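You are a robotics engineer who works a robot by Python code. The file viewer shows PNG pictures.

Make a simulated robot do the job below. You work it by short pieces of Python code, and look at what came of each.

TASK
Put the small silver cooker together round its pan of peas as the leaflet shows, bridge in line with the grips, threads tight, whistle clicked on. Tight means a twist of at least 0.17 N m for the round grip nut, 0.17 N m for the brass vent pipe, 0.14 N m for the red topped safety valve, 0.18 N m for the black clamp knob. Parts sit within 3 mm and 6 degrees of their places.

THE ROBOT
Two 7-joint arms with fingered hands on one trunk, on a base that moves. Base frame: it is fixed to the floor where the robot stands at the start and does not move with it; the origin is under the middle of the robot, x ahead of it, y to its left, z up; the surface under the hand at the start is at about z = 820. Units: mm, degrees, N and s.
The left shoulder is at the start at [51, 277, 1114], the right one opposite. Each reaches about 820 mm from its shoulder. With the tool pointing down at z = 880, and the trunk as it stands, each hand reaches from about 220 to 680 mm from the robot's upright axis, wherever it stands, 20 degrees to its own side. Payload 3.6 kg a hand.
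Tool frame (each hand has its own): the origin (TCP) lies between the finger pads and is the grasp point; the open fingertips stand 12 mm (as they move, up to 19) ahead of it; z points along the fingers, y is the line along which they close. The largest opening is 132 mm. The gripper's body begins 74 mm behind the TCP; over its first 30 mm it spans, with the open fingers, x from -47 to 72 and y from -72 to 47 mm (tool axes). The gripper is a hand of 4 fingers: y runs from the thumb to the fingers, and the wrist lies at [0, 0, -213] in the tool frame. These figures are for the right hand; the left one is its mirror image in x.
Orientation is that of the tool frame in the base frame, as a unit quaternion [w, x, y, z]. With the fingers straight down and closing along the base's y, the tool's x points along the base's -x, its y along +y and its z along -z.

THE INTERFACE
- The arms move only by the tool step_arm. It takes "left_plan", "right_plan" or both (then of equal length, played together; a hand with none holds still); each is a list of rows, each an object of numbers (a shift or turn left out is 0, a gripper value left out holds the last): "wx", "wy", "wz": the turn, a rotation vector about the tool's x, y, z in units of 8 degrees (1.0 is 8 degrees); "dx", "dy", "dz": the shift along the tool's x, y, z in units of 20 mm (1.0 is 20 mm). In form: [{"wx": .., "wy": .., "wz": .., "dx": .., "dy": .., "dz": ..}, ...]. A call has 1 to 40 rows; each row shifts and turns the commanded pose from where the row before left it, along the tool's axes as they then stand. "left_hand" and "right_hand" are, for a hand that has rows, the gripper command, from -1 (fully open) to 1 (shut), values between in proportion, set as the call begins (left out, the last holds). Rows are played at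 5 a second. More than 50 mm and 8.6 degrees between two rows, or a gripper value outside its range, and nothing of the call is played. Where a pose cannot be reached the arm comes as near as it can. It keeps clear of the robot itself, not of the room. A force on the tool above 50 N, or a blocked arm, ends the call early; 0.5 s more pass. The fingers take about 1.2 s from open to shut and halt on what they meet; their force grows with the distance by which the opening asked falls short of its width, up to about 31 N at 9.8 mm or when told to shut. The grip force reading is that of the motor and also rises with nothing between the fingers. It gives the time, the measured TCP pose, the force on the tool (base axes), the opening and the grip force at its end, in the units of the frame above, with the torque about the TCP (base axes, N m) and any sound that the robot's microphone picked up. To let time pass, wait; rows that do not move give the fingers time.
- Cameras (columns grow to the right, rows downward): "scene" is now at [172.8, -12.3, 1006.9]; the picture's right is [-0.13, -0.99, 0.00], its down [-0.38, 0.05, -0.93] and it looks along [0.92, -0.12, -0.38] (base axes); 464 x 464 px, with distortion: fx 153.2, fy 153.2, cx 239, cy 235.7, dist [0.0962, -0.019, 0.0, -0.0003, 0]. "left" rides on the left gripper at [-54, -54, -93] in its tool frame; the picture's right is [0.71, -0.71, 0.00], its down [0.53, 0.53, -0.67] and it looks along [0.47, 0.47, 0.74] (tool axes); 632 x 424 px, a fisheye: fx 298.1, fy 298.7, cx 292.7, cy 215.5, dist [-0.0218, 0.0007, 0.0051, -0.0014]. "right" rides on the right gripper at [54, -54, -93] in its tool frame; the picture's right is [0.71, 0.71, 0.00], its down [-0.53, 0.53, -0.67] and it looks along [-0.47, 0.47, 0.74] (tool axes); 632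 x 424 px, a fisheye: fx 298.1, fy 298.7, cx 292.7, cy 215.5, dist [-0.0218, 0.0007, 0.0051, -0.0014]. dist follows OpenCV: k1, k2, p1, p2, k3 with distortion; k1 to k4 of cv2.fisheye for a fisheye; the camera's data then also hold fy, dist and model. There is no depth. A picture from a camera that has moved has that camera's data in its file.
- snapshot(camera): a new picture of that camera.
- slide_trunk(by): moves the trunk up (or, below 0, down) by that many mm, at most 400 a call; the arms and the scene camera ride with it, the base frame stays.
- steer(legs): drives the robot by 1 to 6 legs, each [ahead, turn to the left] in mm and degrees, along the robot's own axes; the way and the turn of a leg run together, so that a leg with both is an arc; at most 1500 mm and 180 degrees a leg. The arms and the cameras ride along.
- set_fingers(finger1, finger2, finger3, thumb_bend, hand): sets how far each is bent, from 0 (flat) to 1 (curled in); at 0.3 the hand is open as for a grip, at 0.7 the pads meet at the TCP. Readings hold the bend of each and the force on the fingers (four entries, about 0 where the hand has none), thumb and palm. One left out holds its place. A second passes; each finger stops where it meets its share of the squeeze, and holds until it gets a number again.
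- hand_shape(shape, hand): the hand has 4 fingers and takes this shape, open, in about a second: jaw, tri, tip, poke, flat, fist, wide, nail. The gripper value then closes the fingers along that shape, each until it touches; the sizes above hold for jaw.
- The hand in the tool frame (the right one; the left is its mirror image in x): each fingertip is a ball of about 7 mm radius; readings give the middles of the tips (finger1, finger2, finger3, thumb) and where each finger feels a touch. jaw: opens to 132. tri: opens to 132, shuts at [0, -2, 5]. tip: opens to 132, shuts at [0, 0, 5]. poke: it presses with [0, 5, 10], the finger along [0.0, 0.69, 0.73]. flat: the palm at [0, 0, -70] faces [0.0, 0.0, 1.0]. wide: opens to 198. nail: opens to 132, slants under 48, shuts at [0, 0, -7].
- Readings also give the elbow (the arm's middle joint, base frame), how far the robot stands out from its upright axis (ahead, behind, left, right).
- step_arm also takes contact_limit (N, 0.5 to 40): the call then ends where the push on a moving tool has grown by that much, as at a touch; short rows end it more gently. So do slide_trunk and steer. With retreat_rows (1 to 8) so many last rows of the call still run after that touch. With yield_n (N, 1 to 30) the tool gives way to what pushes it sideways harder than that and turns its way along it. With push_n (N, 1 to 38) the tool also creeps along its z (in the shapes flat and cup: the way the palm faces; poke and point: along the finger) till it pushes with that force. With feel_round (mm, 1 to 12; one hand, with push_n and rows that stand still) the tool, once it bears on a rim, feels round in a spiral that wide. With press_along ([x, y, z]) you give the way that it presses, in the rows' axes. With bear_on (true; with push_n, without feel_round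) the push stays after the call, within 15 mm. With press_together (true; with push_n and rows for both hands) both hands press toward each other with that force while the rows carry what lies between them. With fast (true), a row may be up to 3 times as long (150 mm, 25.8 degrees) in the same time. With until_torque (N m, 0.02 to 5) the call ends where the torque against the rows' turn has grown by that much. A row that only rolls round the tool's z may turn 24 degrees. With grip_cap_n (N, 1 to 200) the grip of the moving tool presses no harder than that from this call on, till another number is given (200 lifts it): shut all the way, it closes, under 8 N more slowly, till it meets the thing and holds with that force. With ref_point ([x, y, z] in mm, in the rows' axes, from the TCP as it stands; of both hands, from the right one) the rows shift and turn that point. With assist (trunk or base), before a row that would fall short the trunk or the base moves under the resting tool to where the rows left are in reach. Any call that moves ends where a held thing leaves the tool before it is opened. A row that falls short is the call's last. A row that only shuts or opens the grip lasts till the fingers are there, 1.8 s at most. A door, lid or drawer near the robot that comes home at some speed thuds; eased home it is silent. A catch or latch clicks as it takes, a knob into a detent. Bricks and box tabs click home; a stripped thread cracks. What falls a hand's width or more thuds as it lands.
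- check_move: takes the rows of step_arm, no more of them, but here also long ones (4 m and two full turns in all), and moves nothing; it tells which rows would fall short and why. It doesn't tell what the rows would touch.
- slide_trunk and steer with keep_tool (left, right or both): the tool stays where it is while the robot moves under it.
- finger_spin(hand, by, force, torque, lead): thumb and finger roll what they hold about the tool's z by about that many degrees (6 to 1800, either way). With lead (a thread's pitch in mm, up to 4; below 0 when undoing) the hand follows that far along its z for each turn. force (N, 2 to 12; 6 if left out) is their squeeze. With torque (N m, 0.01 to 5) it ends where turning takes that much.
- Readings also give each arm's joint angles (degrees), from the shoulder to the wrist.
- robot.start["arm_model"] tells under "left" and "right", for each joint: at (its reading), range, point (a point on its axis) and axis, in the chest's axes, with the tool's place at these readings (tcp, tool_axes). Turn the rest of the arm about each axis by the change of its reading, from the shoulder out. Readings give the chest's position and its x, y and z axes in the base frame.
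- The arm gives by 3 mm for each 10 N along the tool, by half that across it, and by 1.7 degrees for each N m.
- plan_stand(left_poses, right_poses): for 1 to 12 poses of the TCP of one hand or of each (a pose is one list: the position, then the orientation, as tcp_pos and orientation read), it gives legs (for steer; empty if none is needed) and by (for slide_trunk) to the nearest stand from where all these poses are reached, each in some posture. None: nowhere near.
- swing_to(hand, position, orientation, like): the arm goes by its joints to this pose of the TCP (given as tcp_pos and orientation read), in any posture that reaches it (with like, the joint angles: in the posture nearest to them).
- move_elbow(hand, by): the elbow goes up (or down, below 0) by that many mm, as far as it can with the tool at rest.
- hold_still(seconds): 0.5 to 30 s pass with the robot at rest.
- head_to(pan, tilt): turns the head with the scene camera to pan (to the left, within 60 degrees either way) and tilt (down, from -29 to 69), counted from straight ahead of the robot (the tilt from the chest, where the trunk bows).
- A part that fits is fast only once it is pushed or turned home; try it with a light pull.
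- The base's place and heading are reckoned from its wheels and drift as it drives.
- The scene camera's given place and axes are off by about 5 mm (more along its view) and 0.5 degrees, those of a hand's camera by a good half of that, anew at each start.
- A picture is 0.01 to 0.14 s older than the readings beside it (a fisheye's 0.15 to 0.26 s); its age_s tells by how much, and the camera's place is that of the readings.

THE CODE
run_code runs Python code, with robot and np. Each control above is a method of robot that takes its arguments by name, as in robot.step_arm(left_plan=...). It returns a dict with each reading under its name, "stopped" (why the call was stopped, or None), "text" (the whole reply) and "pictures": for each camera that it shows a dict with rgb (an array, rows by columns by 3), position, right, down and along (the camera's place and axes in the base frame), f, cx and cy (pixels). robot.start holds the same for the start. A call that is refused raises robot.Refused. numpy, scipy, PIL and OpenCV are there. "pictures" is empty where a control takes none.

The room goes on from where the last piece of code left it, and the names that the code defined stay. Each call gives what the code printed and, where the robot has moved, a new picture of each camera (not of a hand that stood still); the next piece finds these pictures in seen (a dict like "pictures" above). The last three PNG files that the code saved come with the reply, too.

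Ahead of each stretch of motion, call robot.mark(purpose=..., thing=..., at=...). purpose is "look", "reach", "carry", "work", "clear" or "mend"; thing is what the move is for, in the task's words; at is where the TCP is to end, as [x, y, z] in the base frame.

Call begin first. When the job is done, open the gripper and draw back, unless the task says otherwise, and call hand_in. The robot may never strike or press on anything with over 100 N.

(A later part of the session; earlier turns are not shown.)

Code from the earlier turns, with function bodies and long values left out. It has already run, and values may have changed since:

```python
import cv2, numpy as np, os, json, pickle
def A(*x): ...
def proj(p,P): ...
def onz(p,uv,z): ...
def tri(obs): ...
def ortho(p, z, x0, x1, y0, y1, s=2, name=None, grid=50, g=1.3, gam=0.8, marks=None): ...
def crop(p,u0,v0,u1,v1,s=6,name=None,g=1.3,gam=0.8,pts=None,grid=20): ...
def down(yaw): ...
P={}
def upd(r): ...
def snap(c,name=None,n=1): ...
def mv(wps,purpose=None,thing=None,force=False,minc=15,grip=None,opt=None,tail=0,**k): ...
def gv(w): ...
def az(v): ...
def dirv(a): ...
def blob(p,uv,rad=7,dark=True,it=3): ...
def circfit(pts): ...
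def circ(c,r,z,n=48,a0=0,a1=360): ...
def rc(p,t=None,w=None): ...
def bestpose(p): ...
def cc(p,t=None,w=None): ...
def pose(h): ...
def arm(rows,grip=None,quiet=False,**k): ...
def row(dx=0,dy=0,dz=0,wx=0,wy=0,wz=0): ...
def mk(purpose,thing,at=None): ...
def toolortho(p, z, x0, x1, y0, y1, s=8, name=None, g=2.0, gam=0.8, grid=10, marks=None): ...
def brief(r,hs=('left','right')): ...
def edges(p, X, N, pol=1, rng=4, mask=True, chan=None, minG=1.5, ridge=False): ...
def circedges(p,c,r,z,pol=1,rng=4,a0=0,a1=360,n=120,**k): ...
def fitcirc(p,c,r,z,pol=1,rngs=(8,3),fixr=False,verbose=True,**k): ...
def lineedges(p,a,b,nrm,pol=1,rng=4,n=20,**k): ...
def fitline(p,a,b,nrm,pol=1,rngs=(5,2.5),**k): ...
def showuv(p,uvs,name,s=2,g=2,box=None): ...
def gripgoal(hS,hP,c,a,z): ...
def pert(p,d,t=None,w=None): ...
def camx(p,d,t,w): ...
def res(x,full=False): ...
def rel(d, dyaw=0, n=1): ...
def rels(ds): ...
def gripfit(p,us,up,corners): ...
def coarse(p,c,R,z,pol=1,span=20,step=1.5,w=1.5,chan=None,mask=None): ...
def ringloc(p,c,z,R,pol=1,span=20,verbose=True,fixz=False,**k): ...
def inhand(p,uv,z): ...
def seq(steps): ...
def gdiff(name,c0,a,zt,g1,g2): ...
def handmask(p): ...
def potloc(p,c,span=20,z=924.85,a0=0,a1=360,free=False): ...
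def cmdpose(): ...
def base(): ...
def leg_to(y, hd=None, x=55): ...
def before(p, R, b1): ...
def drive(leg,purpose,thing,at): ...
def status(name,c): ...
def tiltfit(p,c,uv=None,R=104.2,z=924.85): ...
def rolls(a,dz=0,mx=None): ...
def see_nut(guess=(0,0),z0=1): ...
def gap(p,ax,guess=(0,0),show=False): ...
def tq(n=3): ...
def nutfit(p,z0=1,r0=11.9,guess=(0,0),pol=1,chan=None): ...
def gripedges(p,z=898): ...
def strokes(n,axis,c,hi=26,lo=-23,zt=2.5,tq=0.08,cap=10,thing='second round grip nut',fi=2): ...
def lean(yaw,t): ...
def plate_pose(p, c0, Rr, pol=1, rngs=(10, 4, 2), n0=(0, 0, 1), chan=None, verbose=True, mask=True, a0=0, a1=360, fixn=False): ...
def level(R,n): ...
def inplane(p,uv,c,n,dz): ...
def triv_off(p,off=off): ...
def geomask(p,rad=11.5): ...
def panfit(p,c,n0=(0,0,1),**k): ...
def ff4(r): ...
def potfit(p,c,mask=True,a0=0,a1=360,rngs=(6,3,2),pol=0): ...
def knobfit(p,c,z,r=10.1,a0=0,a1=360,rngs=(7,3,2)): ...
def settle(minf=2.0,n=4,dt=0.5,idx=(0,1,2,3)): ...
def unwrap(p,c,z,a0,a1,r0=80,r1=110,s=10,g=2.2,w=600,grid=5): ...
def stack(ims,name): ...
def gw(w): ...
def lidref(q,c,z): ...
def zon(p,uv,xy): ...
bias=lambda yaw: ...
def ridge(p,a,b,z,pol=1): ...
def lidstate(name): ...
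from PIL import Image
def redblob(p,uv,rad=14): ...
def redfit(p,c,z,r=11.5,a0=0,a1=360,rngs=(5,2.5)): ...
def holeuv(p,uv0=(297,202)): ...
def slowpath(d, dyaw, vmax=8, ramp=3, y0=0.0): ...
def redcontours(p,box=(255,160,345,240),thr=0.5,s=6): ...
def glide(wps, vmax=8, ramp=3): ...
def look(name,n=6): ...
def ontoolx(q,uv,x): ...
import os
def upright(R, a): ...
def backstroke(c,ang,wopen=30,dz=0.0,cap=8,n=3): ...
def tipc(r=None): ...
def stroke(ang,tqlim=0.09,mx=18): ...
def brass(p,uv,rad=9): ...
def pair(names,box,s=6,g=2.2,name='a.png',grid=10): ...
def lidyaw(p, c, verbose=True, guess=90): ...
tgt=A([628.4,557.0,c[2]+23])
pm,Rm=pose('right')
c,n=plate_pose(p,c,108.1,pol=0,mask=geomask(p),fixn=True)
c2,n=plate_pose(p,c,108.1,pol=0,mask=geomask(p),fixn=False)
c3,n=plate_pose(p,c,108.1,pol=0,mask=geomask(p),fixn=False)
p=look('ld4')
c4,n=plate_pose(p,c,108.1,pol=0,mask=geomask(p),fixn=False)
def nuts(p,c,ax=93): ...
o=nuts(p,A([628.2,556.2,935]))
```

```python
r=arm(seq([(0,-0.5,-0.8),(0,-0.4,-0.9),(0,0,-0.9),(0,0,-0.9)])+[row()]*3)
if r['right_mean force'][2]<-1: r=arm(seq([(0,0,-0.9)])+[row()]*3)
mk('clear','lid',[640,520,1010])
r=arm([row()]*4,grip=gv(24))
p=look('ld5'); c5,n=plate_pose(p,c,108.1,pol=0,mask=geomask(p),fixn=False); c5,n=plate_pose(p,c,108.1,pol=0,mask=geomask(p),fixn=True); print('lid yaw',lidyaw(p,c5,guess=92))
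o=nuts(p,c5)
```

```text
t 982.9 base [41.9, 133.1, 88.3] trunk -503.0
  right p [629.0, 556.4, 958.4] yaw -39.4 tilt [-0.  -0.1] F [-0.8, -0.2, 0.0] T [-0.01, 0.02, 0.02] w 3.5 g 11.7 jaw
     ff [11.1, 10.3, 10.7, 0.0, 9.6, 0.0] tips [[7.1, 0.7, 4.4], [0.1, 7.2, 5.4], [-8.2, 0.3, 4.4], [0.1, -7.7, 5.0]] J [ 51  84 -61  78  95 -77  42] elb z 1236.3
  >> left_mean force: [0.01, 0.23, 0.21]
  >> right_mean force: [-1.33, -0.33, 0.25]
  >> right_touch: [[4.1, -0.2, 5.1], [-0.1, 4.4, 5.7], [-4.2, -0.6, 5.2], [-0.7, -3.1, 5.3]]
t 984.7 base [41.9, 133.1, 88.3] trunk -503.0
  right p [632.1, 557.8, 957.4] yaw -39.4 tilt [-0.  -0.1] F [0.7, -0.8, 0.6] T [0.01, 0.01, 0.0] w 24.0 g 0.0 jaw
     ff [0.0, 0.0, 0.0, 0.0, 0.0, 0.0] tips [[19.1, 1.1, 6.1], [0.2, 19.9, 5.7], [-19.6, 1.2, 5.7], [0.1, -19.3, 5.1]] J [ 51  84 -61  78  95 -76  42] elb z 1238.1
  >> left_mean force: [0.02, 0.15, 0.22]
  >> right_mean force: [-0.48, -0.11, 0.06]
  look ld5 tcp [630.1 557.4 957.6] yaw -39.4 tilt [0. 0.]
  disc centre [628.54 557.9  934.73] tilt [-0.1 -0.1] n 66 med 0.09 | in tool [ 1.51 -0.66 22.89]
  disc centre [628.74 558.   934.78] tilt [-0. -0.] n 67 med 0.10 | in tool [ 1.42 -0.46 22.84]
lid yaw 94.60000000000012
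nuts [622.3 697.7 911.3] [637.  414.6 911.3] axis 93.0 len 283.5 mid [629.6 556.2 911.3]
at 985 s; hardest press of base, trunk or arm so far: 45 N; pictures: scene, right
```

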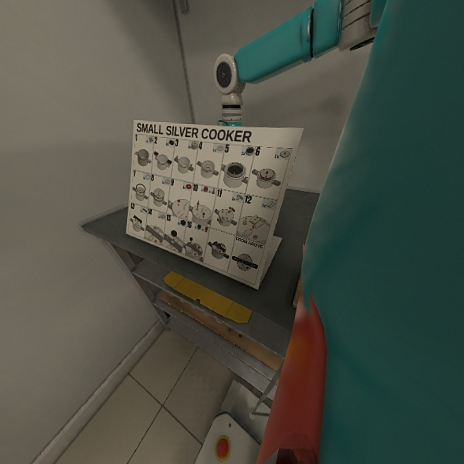

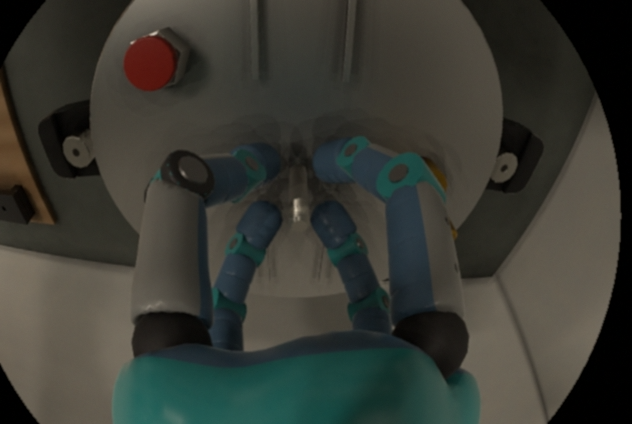

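```python
mk('clear','lid',[625,480,1005])
r=arm(glide([(A([630,557,1000]),down(-36)),(A([620,480,1008]),down(20))],vmax=16,ramp=2),grip=gv(60))
print(leg_to(-430,x=40))
r=drive([-565,2.2],'reach','clamp jaw',[600,-70,1008])
r=upd(robot.hold_still(seconds=0.5))
p=look('j0')
crop(p,0,0,632,424,s=2,name='a.png',g=1.4,grid=100)
```

```text
t 987.5 base [41.9, 133.1, 88.3] trunk -503.0
  right p [621.0, 480.3, 1007.8] yaw 19.9 tilt [ 0.4 -0.1] F [0.6, -0.2, -0.3] T [0.01, 0.02, 0.0] w 59.4 g 0.1 jaw
     ff [0.0, 0.1, 0.0, 0.0, 0.0, 0.0] tips [[36.9, -0.6, 5.6], [-0.3, 36.9, 4.6], [-36.6, -0.8, 5.8], [0.0, -37.8, 4.6]] J [ 43 102 -56  99 101 -74 -12] elb z 1295.5
([-563.1, 2.9000000000000057], array([  39.44, -429.99,   91.2 ]))
t 991.0 base [37.6, -429.0, 90.6] trunk -503.0
  right p [603.1, -59.7, 1007.8] yaw 22.0 tilt [0.2 0. ] F [-0.3, -0.5, -0.4] T [0.0, 0.01, 0.03] w 59.4 g 0.1 jaw
     ff [0.0, 0.0, 0.0, 0.1, 0.0, 0.0] tips [[36.9, -0.6, 5.6], [-0.3, 36.9, 4.6], [-36.6, -0.8, 5.8], [0.0, -37.8, 4.6]] J [ 43 102 -56  99 101 -74 -12] elb z 1297.2
  look j0 tcp [ 602.7  -58.5 1006.9] yaw 22.0 tilt [0.2 0. ]
at 991 s; hardest press of base, trunk or arm so far: 45 N; pictures: scene, right, left, a.png
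```

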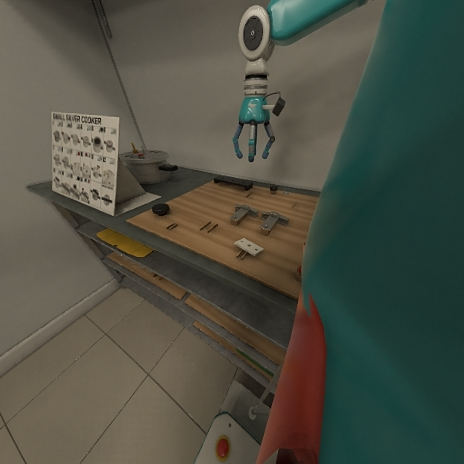

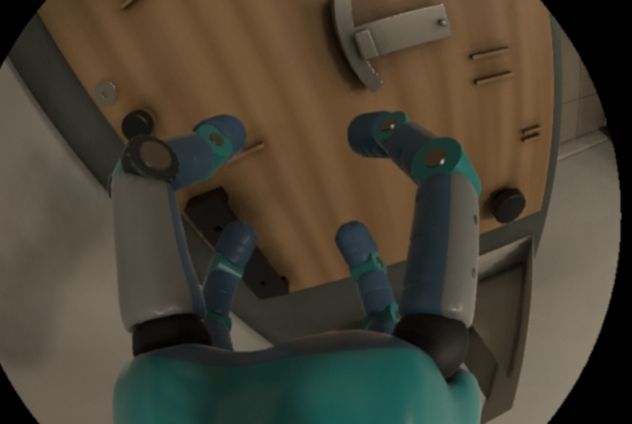

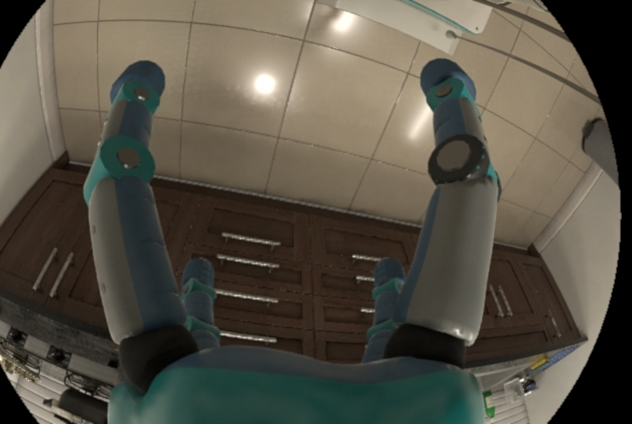

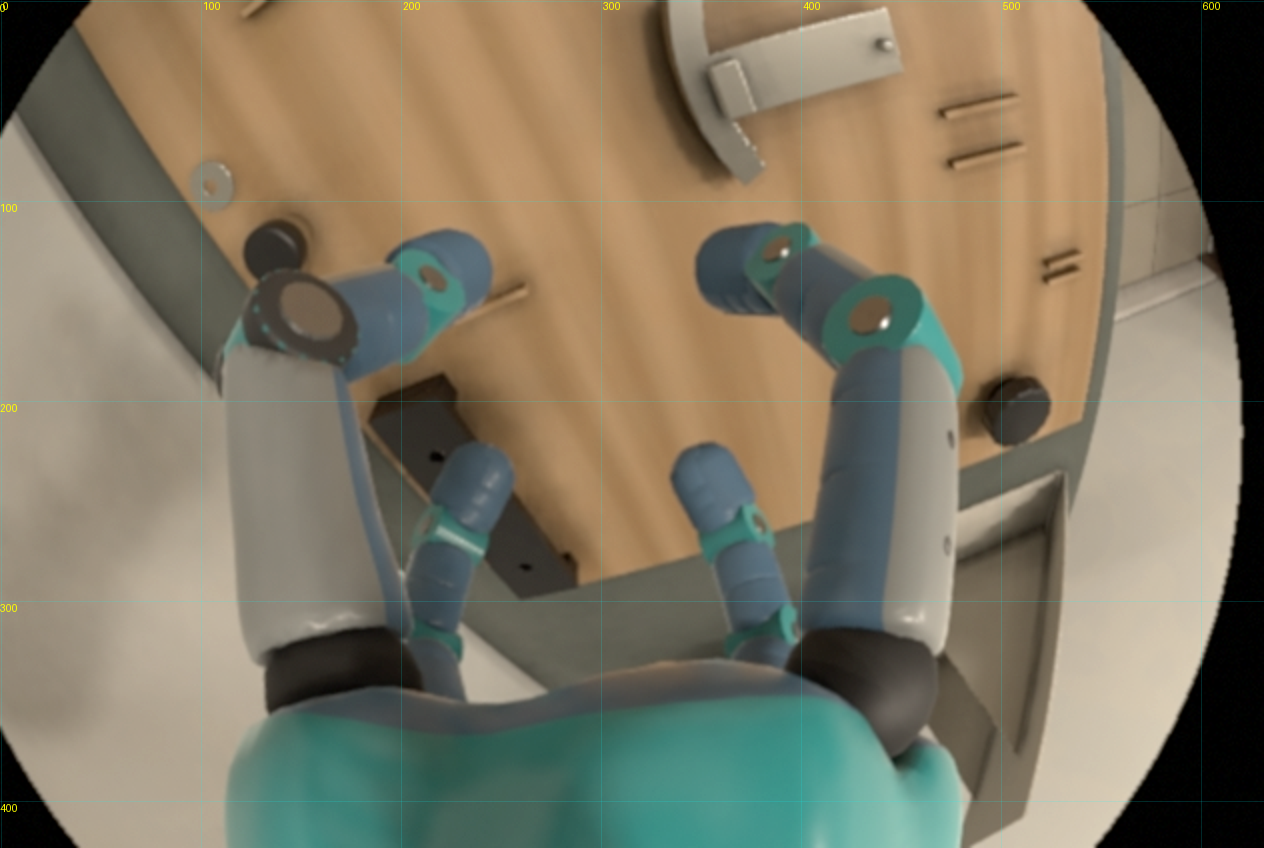

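```python
def tiles(items,name,cols=2,size=(640,480)):
    ims=[]
    for nm,box,g in items:
        s=min(size[0]/(box[2]-box[0]),size[1]/(box[3]-box[1]))
        crop(P[nm],*box,s=max(int(s),1),name='t.png',g=g,grid=20); ims.append(Image.open('t.png').copy())
    rows=(len(ims)+cols-1)//cols
    Wd=Image.new('RGB',(size[0]*cols,size[1]*rows))
    for i,im in enumerate(ims): Wd.paste(im,(size[0]*(i%cols),size[1]*(i//cols)))
    Wd.save(name); os.remove('t.png')
tiles([('j0',(315,0,470,105),1.5),('sv6',(485,25,595,145),1.2),('L1',(5,0,140,80),1.7),('sv1',(70,220,145,316),1.7),('sv0',(335,75,460,195),1.5),('sv5',(45,260,140,356),1.7)],'a.png')
ps=snap('scene','s14',6)
crop(ps,220,190,300,245,s=14,name='b.png',g=1.5,grid=20)
crop(P['lf1'],0,0,632,424,s=2,name='c.png',g=1.3,grid=100)
```

```text
at 991 s; hardest press of base, trunk or arm so far: 45 N; pictures: a.png, b.png, c.png
```

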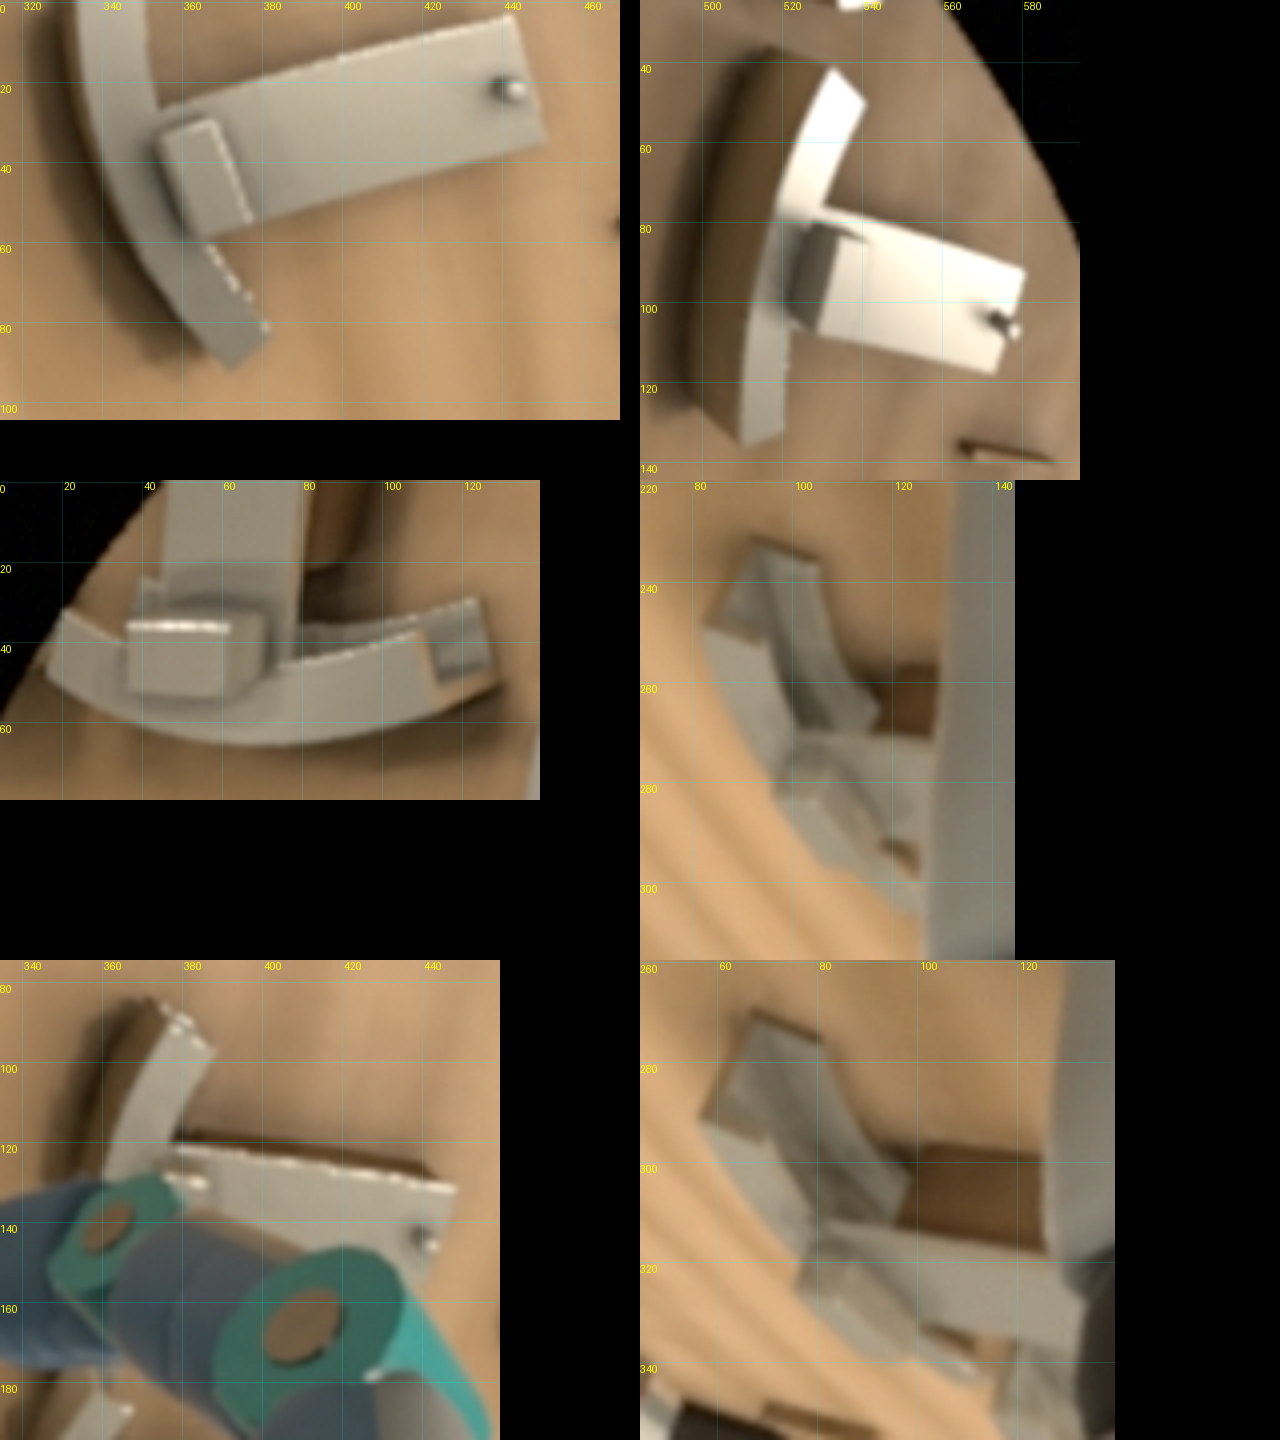

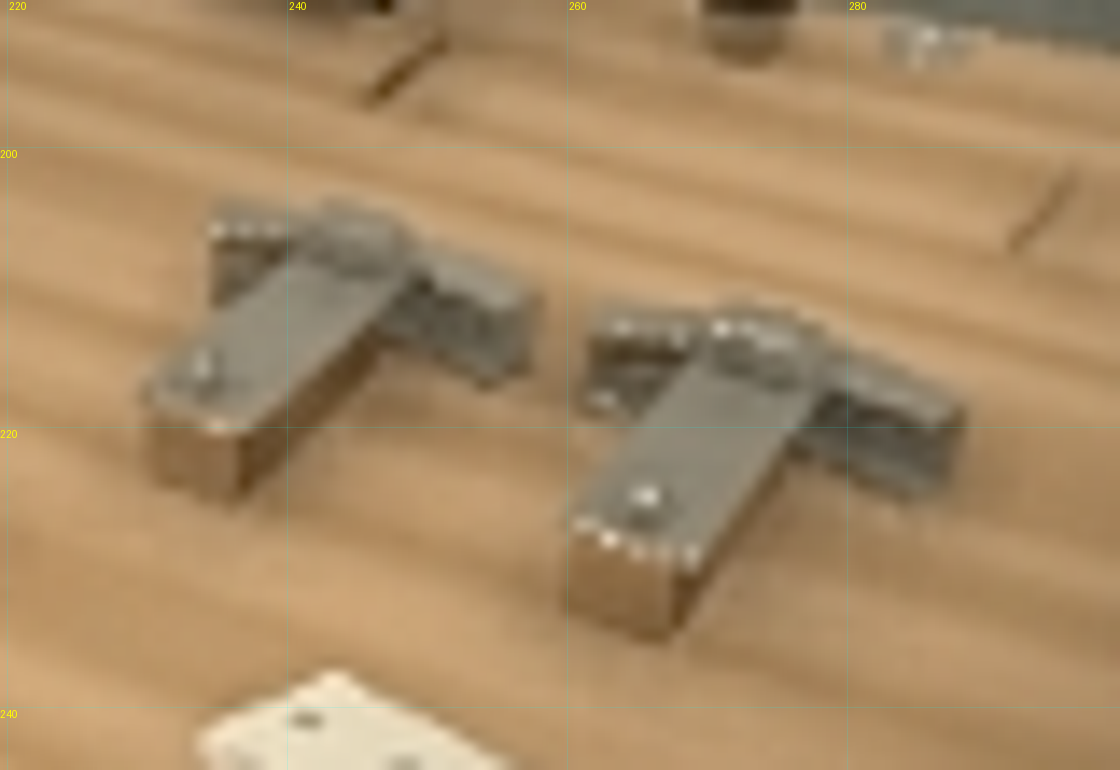

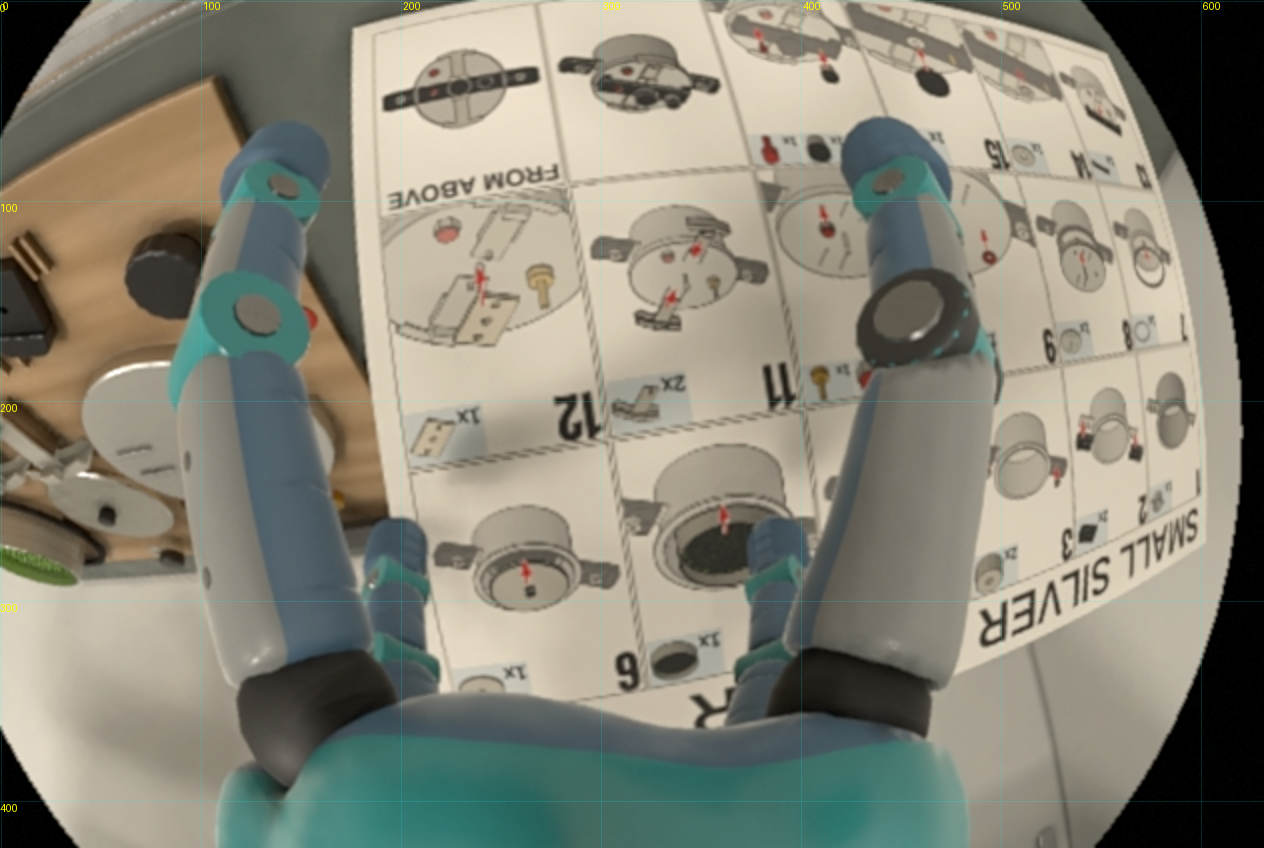

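```python
p=P['j0']; ps=P['s14']; q=P['sv6']
print('corner -y',tri([(p,(443,3.3)),(ps,(236.3,219.9))]),tri([(p,(443,3.3)),(q,(580.8,92))]))
print('corner +y',tri([(p,(451,35)),(ps,(229.6,217.8))]),tri([(p,(451,35)),(q,(573.5,117.7))]))
print('pin top',tri([(p,(443.5,21.7)),(q,(578.3,107))]))
print('arc end outer',tri([(p,(372.3,92)),(q,(509.8,136))]),'inner',tri([(p,(381.5,82.5)),(q,(520.7,131.5))]))
print('tab +y outer',tri([(p,(364.5,59.3)),(q,(529,108))]),'tab -y outer',tri([(p,(355,34.5)),(q,(534.5,84))]))
ortho(p,852,440,590,-130,0,s=7,name='a.png',grid=10,g=1.6)
ortho(q,852,440,590,-130,0,s=7,name='b.png',grid=10,g=1.1)
```

```text
corner -y (array([457.31, -94.83, 859.88]), [0.43, 0.11]) (array([456.04, -95.81, 856.77]), [1.26, 1.05])
corner +y (array([457.94, -67.6 , 859.49]), [1.85, 0.5]) (array([456.68, -67.1 , 858.28]), [1.46, 1.22])
pin top (array([464.08, -81.52, 865.13]), [1.4, 1.17])
arc end outer (array([541.  , -34.26, 855.8 ]), [1.54, 1.46]) inner (array([531.03, -41.25, 858.21]), [1.69, 1.58])
tab +y outer (array([540.4 , -68.55, 868.65]), [1.92, 1.79]) tab -y outer (array([540.77, -90.24, 867.86]), [2.06, 1.91])
at 991 s; hardest press of base, trunk or arm so far: 45 N; pictures: a.png, b.png
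```

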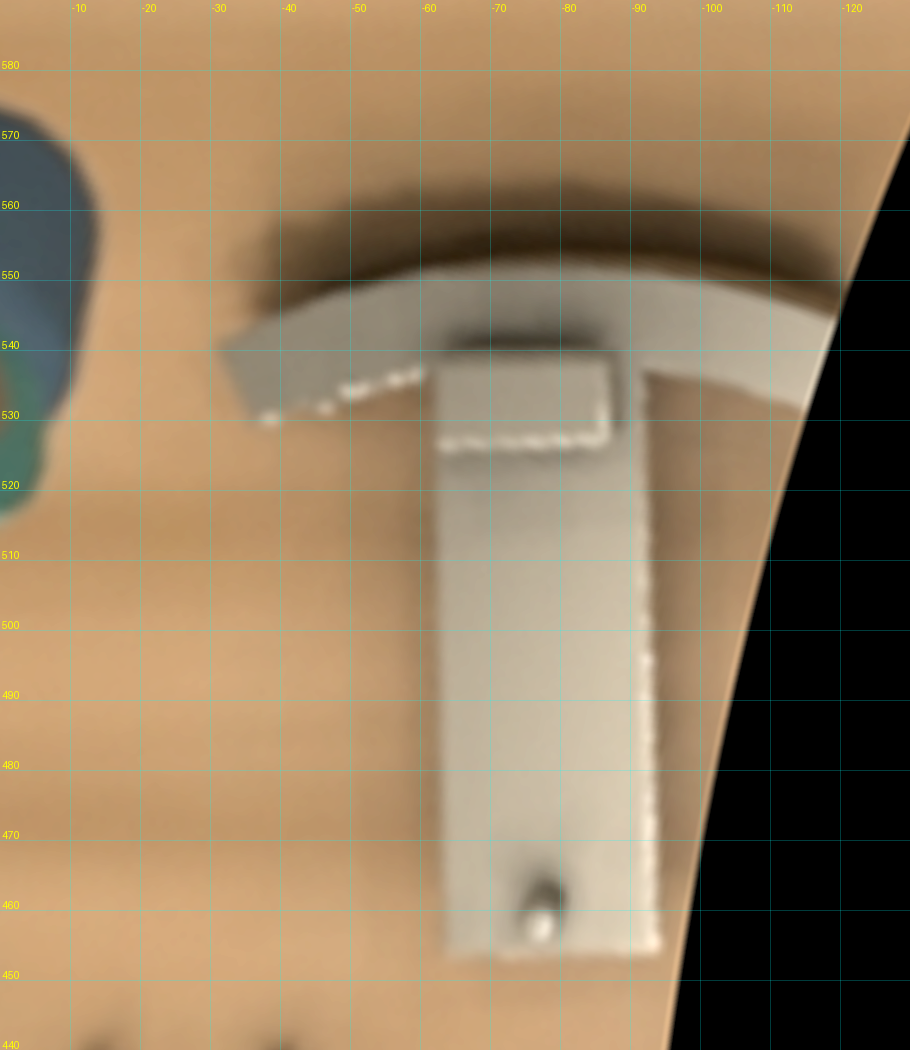

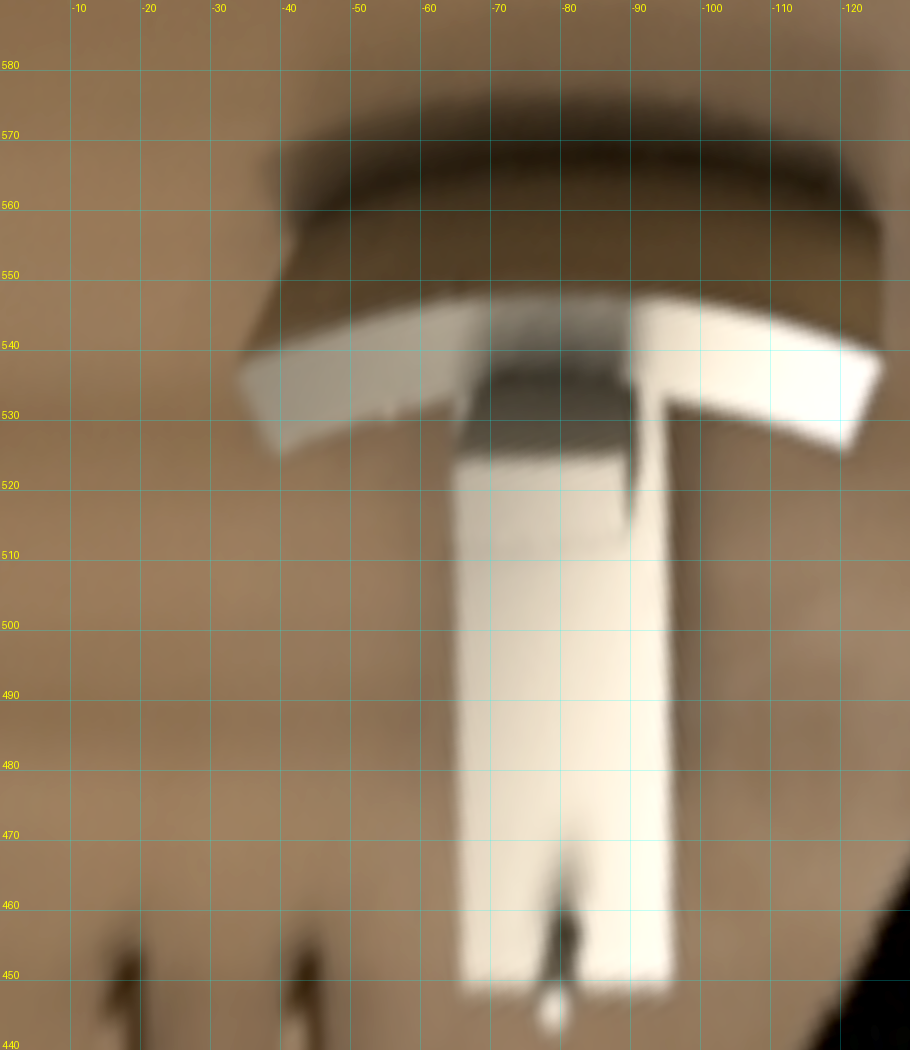

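```python
p=P['j0']
tb=np.array([onz(p,uv,867.5) for uv in [(355,34.5),(368,29.5),(377.5,54.5),(364.5,59.3)]]); print(tb, tb.mean(0))
TB=tb.mean(0)
wps=[(A([TB[0]+15,TB[1]+3,945]),down(5)),(A([TB[0],TB[1],903]),down(0))]
r=mv(wps,'reach','clamp jaw',grip=gv(38),step=30,tail=2)
p=look('j1'); tp=p['tp']
ortho(p,857,440,590,-140,-20,s=7,name='a.png',grid=10,g=1.7)
crop(p,200,20,460,260,s=4,name='b.png',g=1.7,grid=20)
```

```text
[[540.7  -88.51 867.5 ]
 [529.61 -89.38 867.5 ]
 [528.84 -67.34 867.5 ]
 [540.24 -66.63 867.5 ]] [534.85 -77.97 867.5 ]
clear: shelf 135 leaflet arm 302 hand 289 | elbow z 1250..1292 end [ 623. -318. 1251.] J [ 37.  93. -62. 109.  87. -62.  27.] err 0.0
t 993.1 base [37.6, -428.5, 90.7] trunk -503.0
  right p [535.7, -75.5, 904.9] yaw -0.0 tilt [ 0.2 -0.2] F [1.1, 0.7, 0.4] T [0.01, -0.02, 0.03] w 38.3 g 0.2 jaw
     ff [0.0, 0.0, 0.1, 0.0, 0.1, 0.0] tips [[26.6, 0.0, 4.7], [-0.2, 25.8, 5.1], [-25.4, 0.6, 4.9], [0.8, -26.2, 5.2]] J [ 37  94 -61 109  87 -63  27] elb z 1249.0
  >> left_mean force: [-0.23, 0.35, -0.13]
  >> right_mean force: [0.29, 0.22, -0.19]
  look j1 tcp [534.8 -75.9 904.7] yaw -0.0 tilt [ 0.2 -0.1]
at 993 s; hardest press of base, trunk or arm so far: 45 N; pictures: scene, right, a.png, b.png
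```

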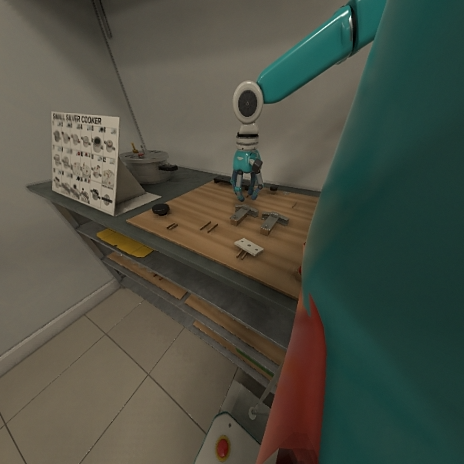

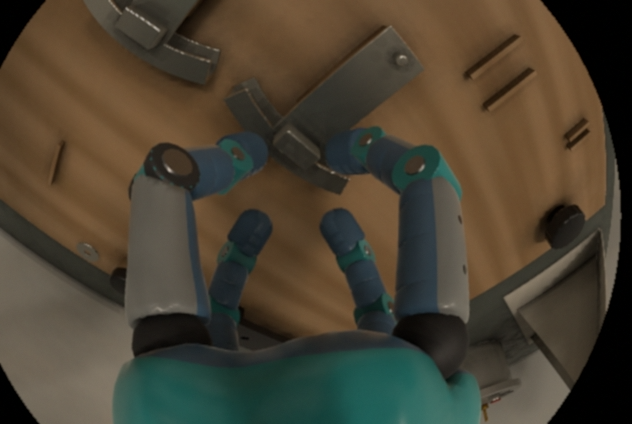

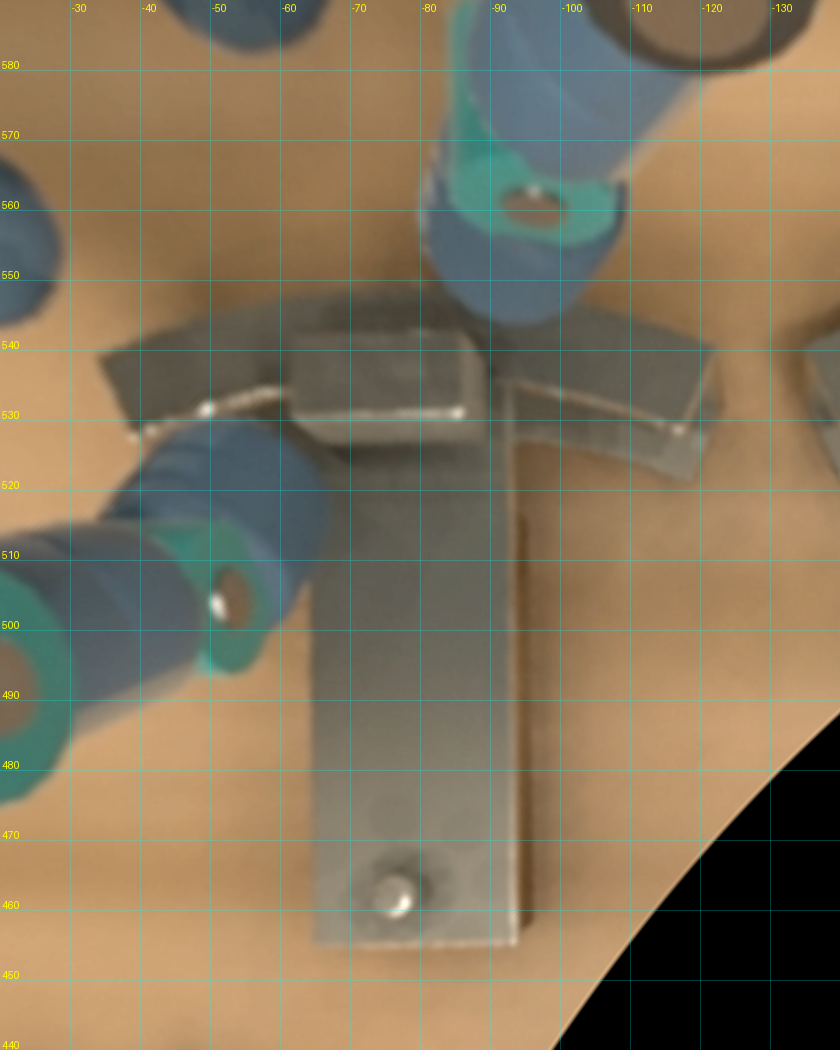

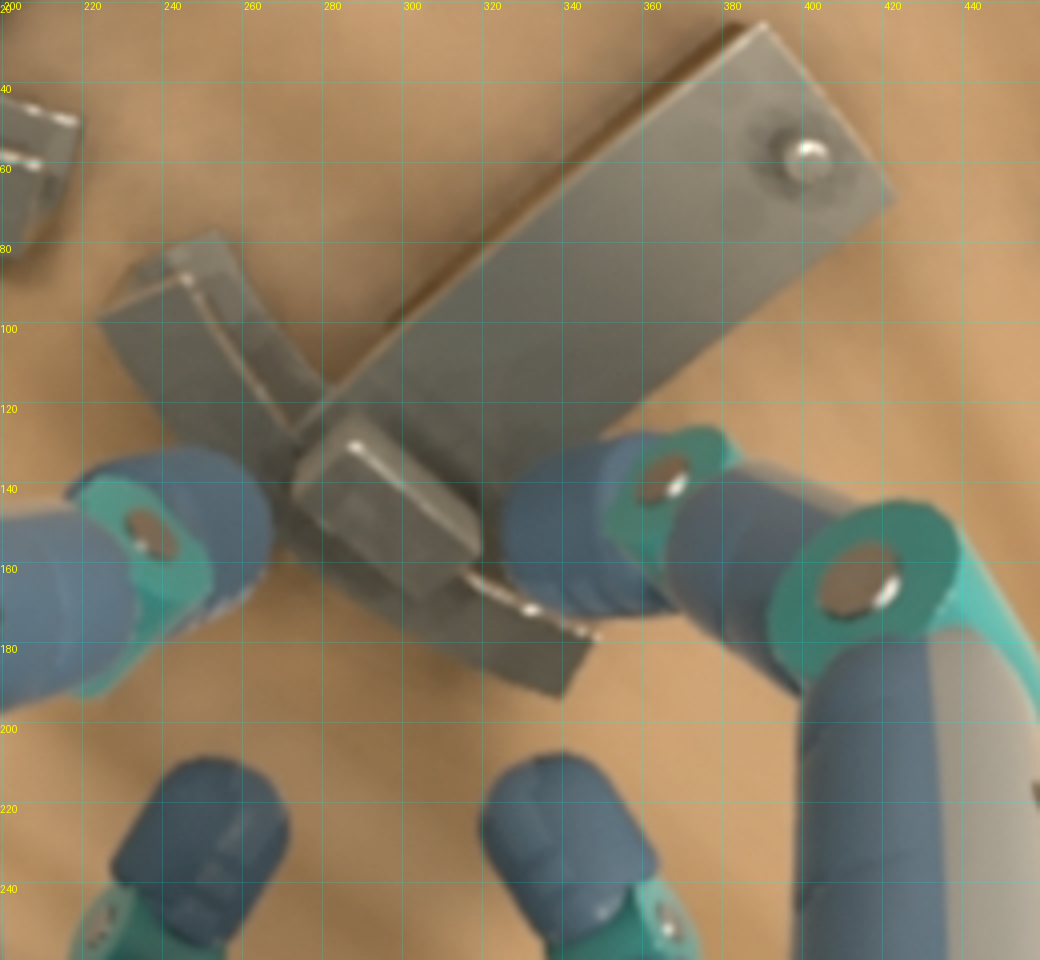

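```python
a_,b_=P['j0'],P['j1']
for nm,u0,u1 in [('c-y',(443,3.3),(390,25)),('c+y',(451,35),(423.3,70)),('pin',(443.3,21.7),(401.5,59.5)),('arc+o',(372.3,92),(339.3,194.5)),('arc+i',(381.5,82.5),(349,178.7)),('tab in -y',(368,29.5),(288,131)),('tab in +y',(377.5,54.5),(320,158)),('tab out +y',(364.5,59.3),(304.5,169)),('tab out -y',(355,34.5),(273,142.5))]:
    print(nm,tri([(a_,u0),(b_,u1)]))
print('arc -y end top inner',onz(b_,(246,89),857),'outer',onz(b_,(223.5,99.3),857))
tt=onz(b_,(246,89),857); print('lower lip corner top',zon(b_,(252,80),tt[:2]),zon(b_,(254,77),tt[:2]))
```

```text
c-y (array([455.31, -94.08, 855.91]), [0.64, 1.14])
c+y (array([455.8 , -65.18, 857.16]), [0.39, 0.66])
pin (array([462.87, -79.38, 863.07]), [0.73, 1.27])
arc+o (array([540.6 , -31.61, 853.2 ]), [0.19, 0.26])
arc+i (array([529.42, -36.36, 851.45]), [0.96, 1.37])
tab in -y (array([528.76, -88.29, 863.65]), [0.53, 0.83])
tab in +y (array([527.94, -65.81, 864.27]), [0.85, 1.29])
tab out +y (array([539.39, -64.95, 862.05]), [0.24, 0.35])
tab out -y (array([539.86, -87.61, 861.02]), [0.34, 0.52])
arc -y end top inner [ 528.55 -117.19  857.  ] outer [ 540.45 -122.16  857.  ]
lower lip corner top [ 528.29 -116.41  838.99] [ 528.19 -116.13  832.06]
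at 993 s; hardest press of base, trunk or arm so far: 45 N; pictures: none, as the robot has not moved
```

```python
tgt=A([534.3,-77.3,872.0]); pm,Rm=pose('right'); p=P['j1']
mk('reach','clamp jaw',[534.3,-77.3,868.5])
r=arm(glide([(tgt+(pm-p['tp']),down(0.4))],vmax=9,ramp=2)+seq([(0,0,-1.2)]*6),contact_limit=2.5)
r=upd(robot.hold_still(seconds=0.5)); print(r['right_mean force'])
p=look('j2'); tp=p['tp']
ortho(p,tp[2]-13.2+9.5,510,560,-105,-50,s=14,name='a.png',grid=5,g=2.4)
ortho(p,tp[2]-13.2,440,590,-140,-20,s=6,name='b.png',grid=10,g=2)
```

```text
t 996.2 base [37.6, -428.5, 90.6] trunk -503.0
  right p [535.5, -78.1, 865.3] yaw 0.5 tilt [-0.1  0.1] F [-0.7, 0.2, 1.3] T [0.01, 0.03, 0.01] w 39.1 g 0.0 jaw
     ff [1.0, 0.5, 0.0, 0.0, 0.2, 0.1] tips [[26.6, 0.0, 4.7], [0.4, 25.8, 5.4], [-25.4, 0.6, 4.9], [0.8, -26.2, 5.2]] J [ 34  90 -62 106  83 -59  27] elb z 1228.7
  >> right_touch: [[25.0, -0.9, 13.5], [-3.2, 25.6, 13.4], -, -]
  >> stopped in row 11 (right hand): the force on the tool changed by as much as was asked; the commanded pose now lies on the row's line, as far along as the tool got
[0.01, 0.34, 2.05]
  look j2 tcp [534.5 -79.6 865.8] yaw 0.4 tilt [-0.1  0.2]
at 997 s; hardest press of base, trunk or arm so far: 45 N; pictures: scene, right, a.png, b.png
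```

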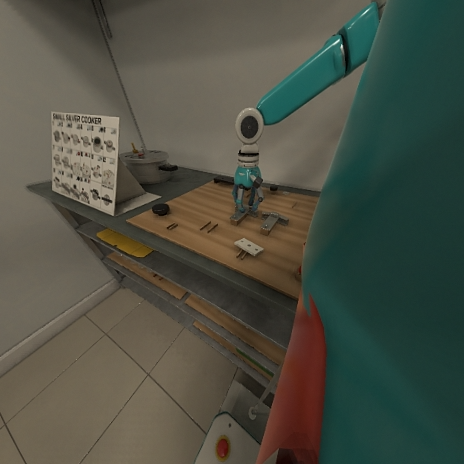

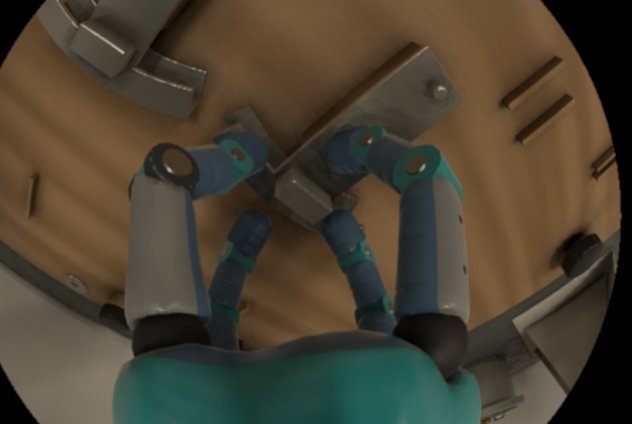

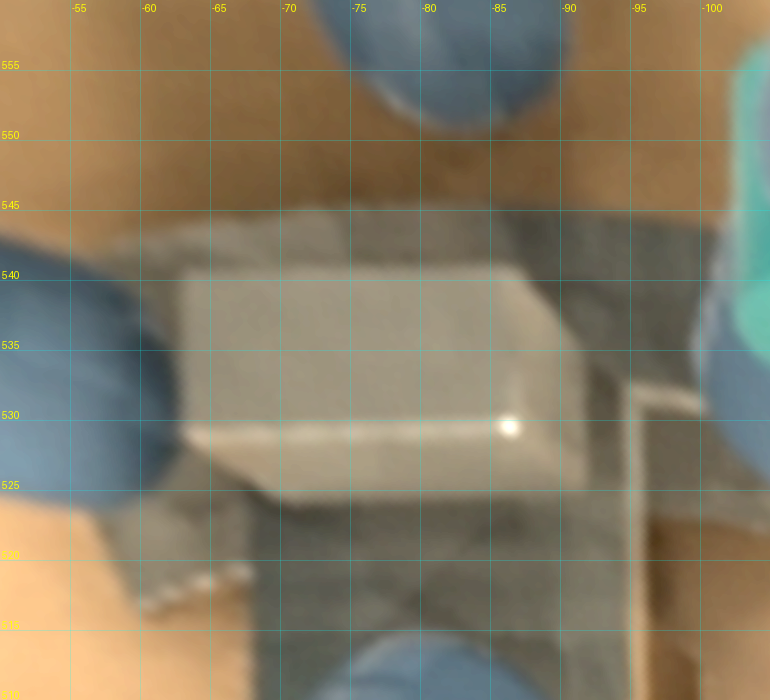

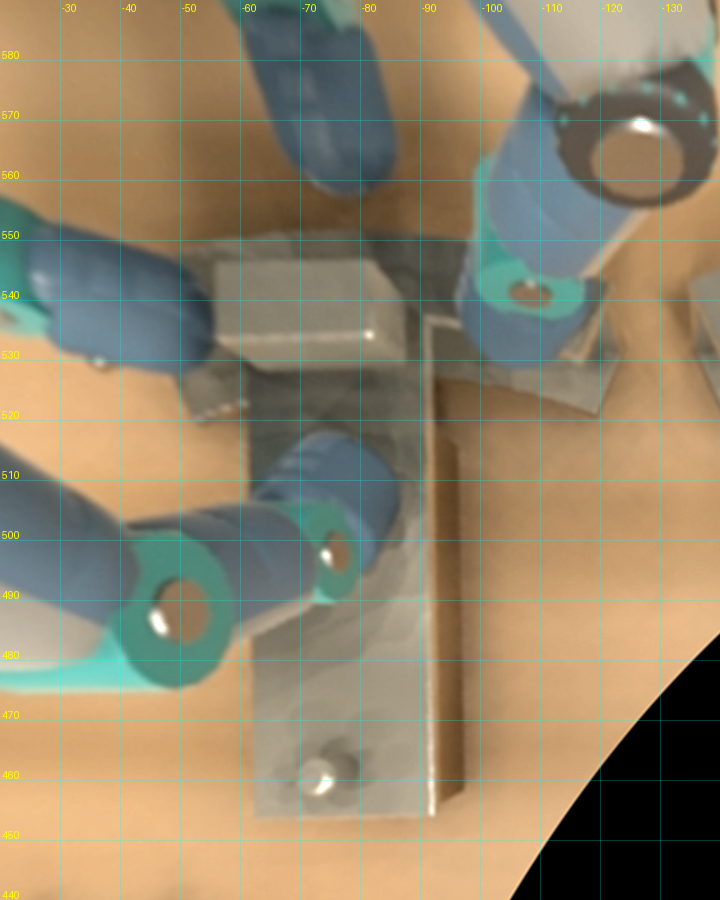

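```python
r=arm(seq([(0,0.5,1.2),(0.1,2.9,0)])+[row()]*2,quiet=True); print(r['right_tcp_pos'],r['right_mean force'])
r=arm([row()]*3,grip=1,grip_cap_n=12)
r=settle(4)
p=look('j3'); tp=p['tp']
ortho(p,852.6,440,590,-140,-20,s=6,name='b.png',grid=10,g=2)
```

```text
[535.0, -76.2, 867.5] [-0.22, -0.25, 0.5]
t 999.3 base [37.6, -428.5, 90.6] trunk -503.0
  right p [535.1, -76.3, 867.2] yaw 0.5 tilt [-0.1  0.1] F [0.0, -0.6, 0.2] T [0.0, 0.0, -0.02] w 16.9 g 9.0 jaw
     ff [5.6, 5.2, 6.0, 0.1, 4.9, 0.1] tips [[10.5, -0.2, 4.9], [-0.3, 17.3, 5.4], [-10.6, -0.2, 4.8], [0.4, -15.9, 4.9]] J [ 34  90 -62 106  84 -60  27] elb z 1226.7
  >> left_mean force: [0.16, -0.05, -0.03]
  >> right_mean force: [-0.1, 0.03, 0.44]
  >> right_touch: [[5.5, 0.2, 5.5], [-0.5, 13.7, 5.3], [-6.5, -0.6, 5.0], [0.4, -11.3, 5.2]]
  t 999.8 ff [7.6 6.8 7.9 6.8] w 17.0 g 8.4 F [-0.11, 0.04, 0.12] tips [[10.5, -0.2, 4.9], [-0.1, 16.5, 4.5], [-10.6, -0.2, 4.8], [-0.6, -15.6, 3.7]]
  look j3 tcp [534.9 -76.5 867.2] yaw 0.4 tilt [-0.   0.1]
at 1000 s; hardest press of base, trunk or arm so far: 45 N; pictures: scene, right, b.png
```

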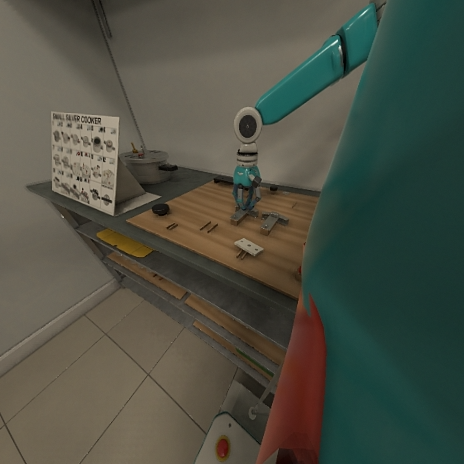

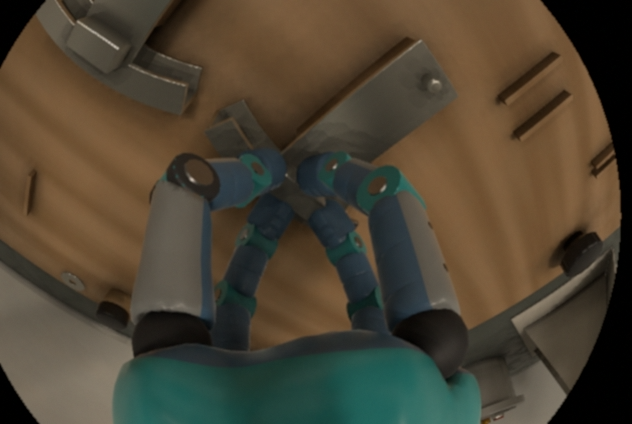

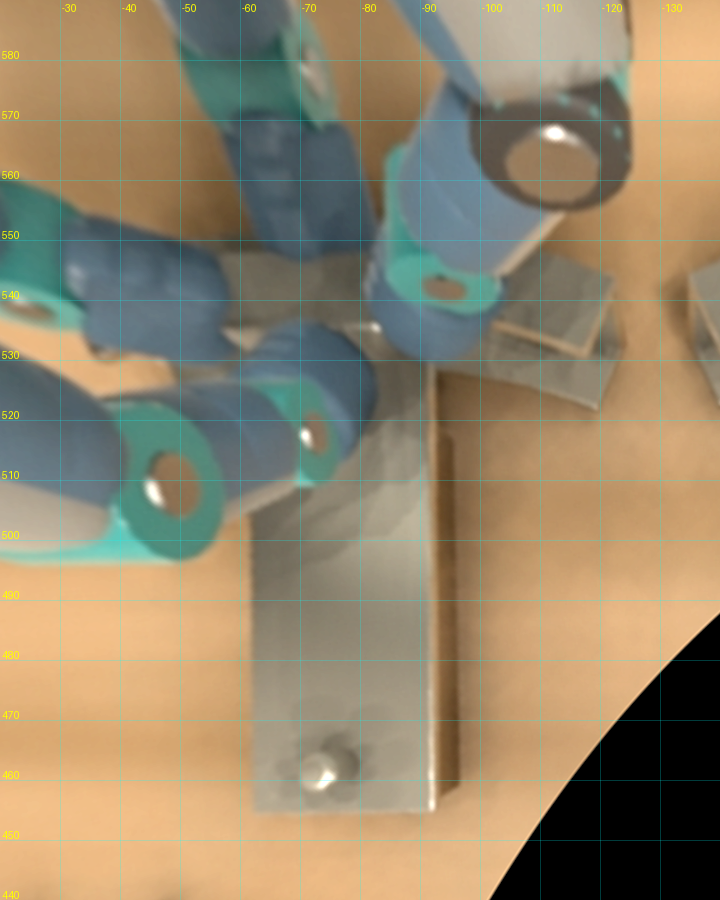

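```python
mk('carry','clamp jaw',[535,-76,905])
r=arm(seq([(0,0,3),(0.5,0,6),(0.5,0,9),(0,0,10),(0,0,8)])+[row()]*2,contact_limit=6)
p=look('j4')
pair(['j3','j4'],(190,20,470,240),s=3,g=2,grid=20)
```

```text
t 1002.1 base [37.6, -428.5, 90.6] trunk -503.0
  right p [534.3, -77.2, 903.7] yaw 0.5 tilt [-0.1  0.1] F [-0.6, -0.1, -0.3] T [0.01, 0.0, -0.02] w 17.1 g 12.2 jaw
     ff [10.6, 10.4, 11.3, 0.0, 9.7, 0.0] tips [[10.5, -0.2, 4.9], [-0.1, 16.5, 4.5], [-10.8, -0.1, 5.2], [-0.2, -14.8, 3.9]] J [ 36  93 -60 108  87 -63  26] elb z 1250.1
  >> left_mean force: [-0.07, -0.18, -0.24]
  >> right_mean force: [-0.36, -0.37, -0.52]
  >> right_touch: [[6.7, -0.1, 4.5], [0.0, 12.7, 3.9], [-5.8, 0.0, 4.8], [-0.4, -11.2, 4.3]]
  look j4 tcp [535.2 -76.7 903.2] yaw 0.4 tilt [-0.1  0.1]
at 1002 s; hardest press of base, trunk or arm so far: 45 N; pictures: scene, right, a.png
```

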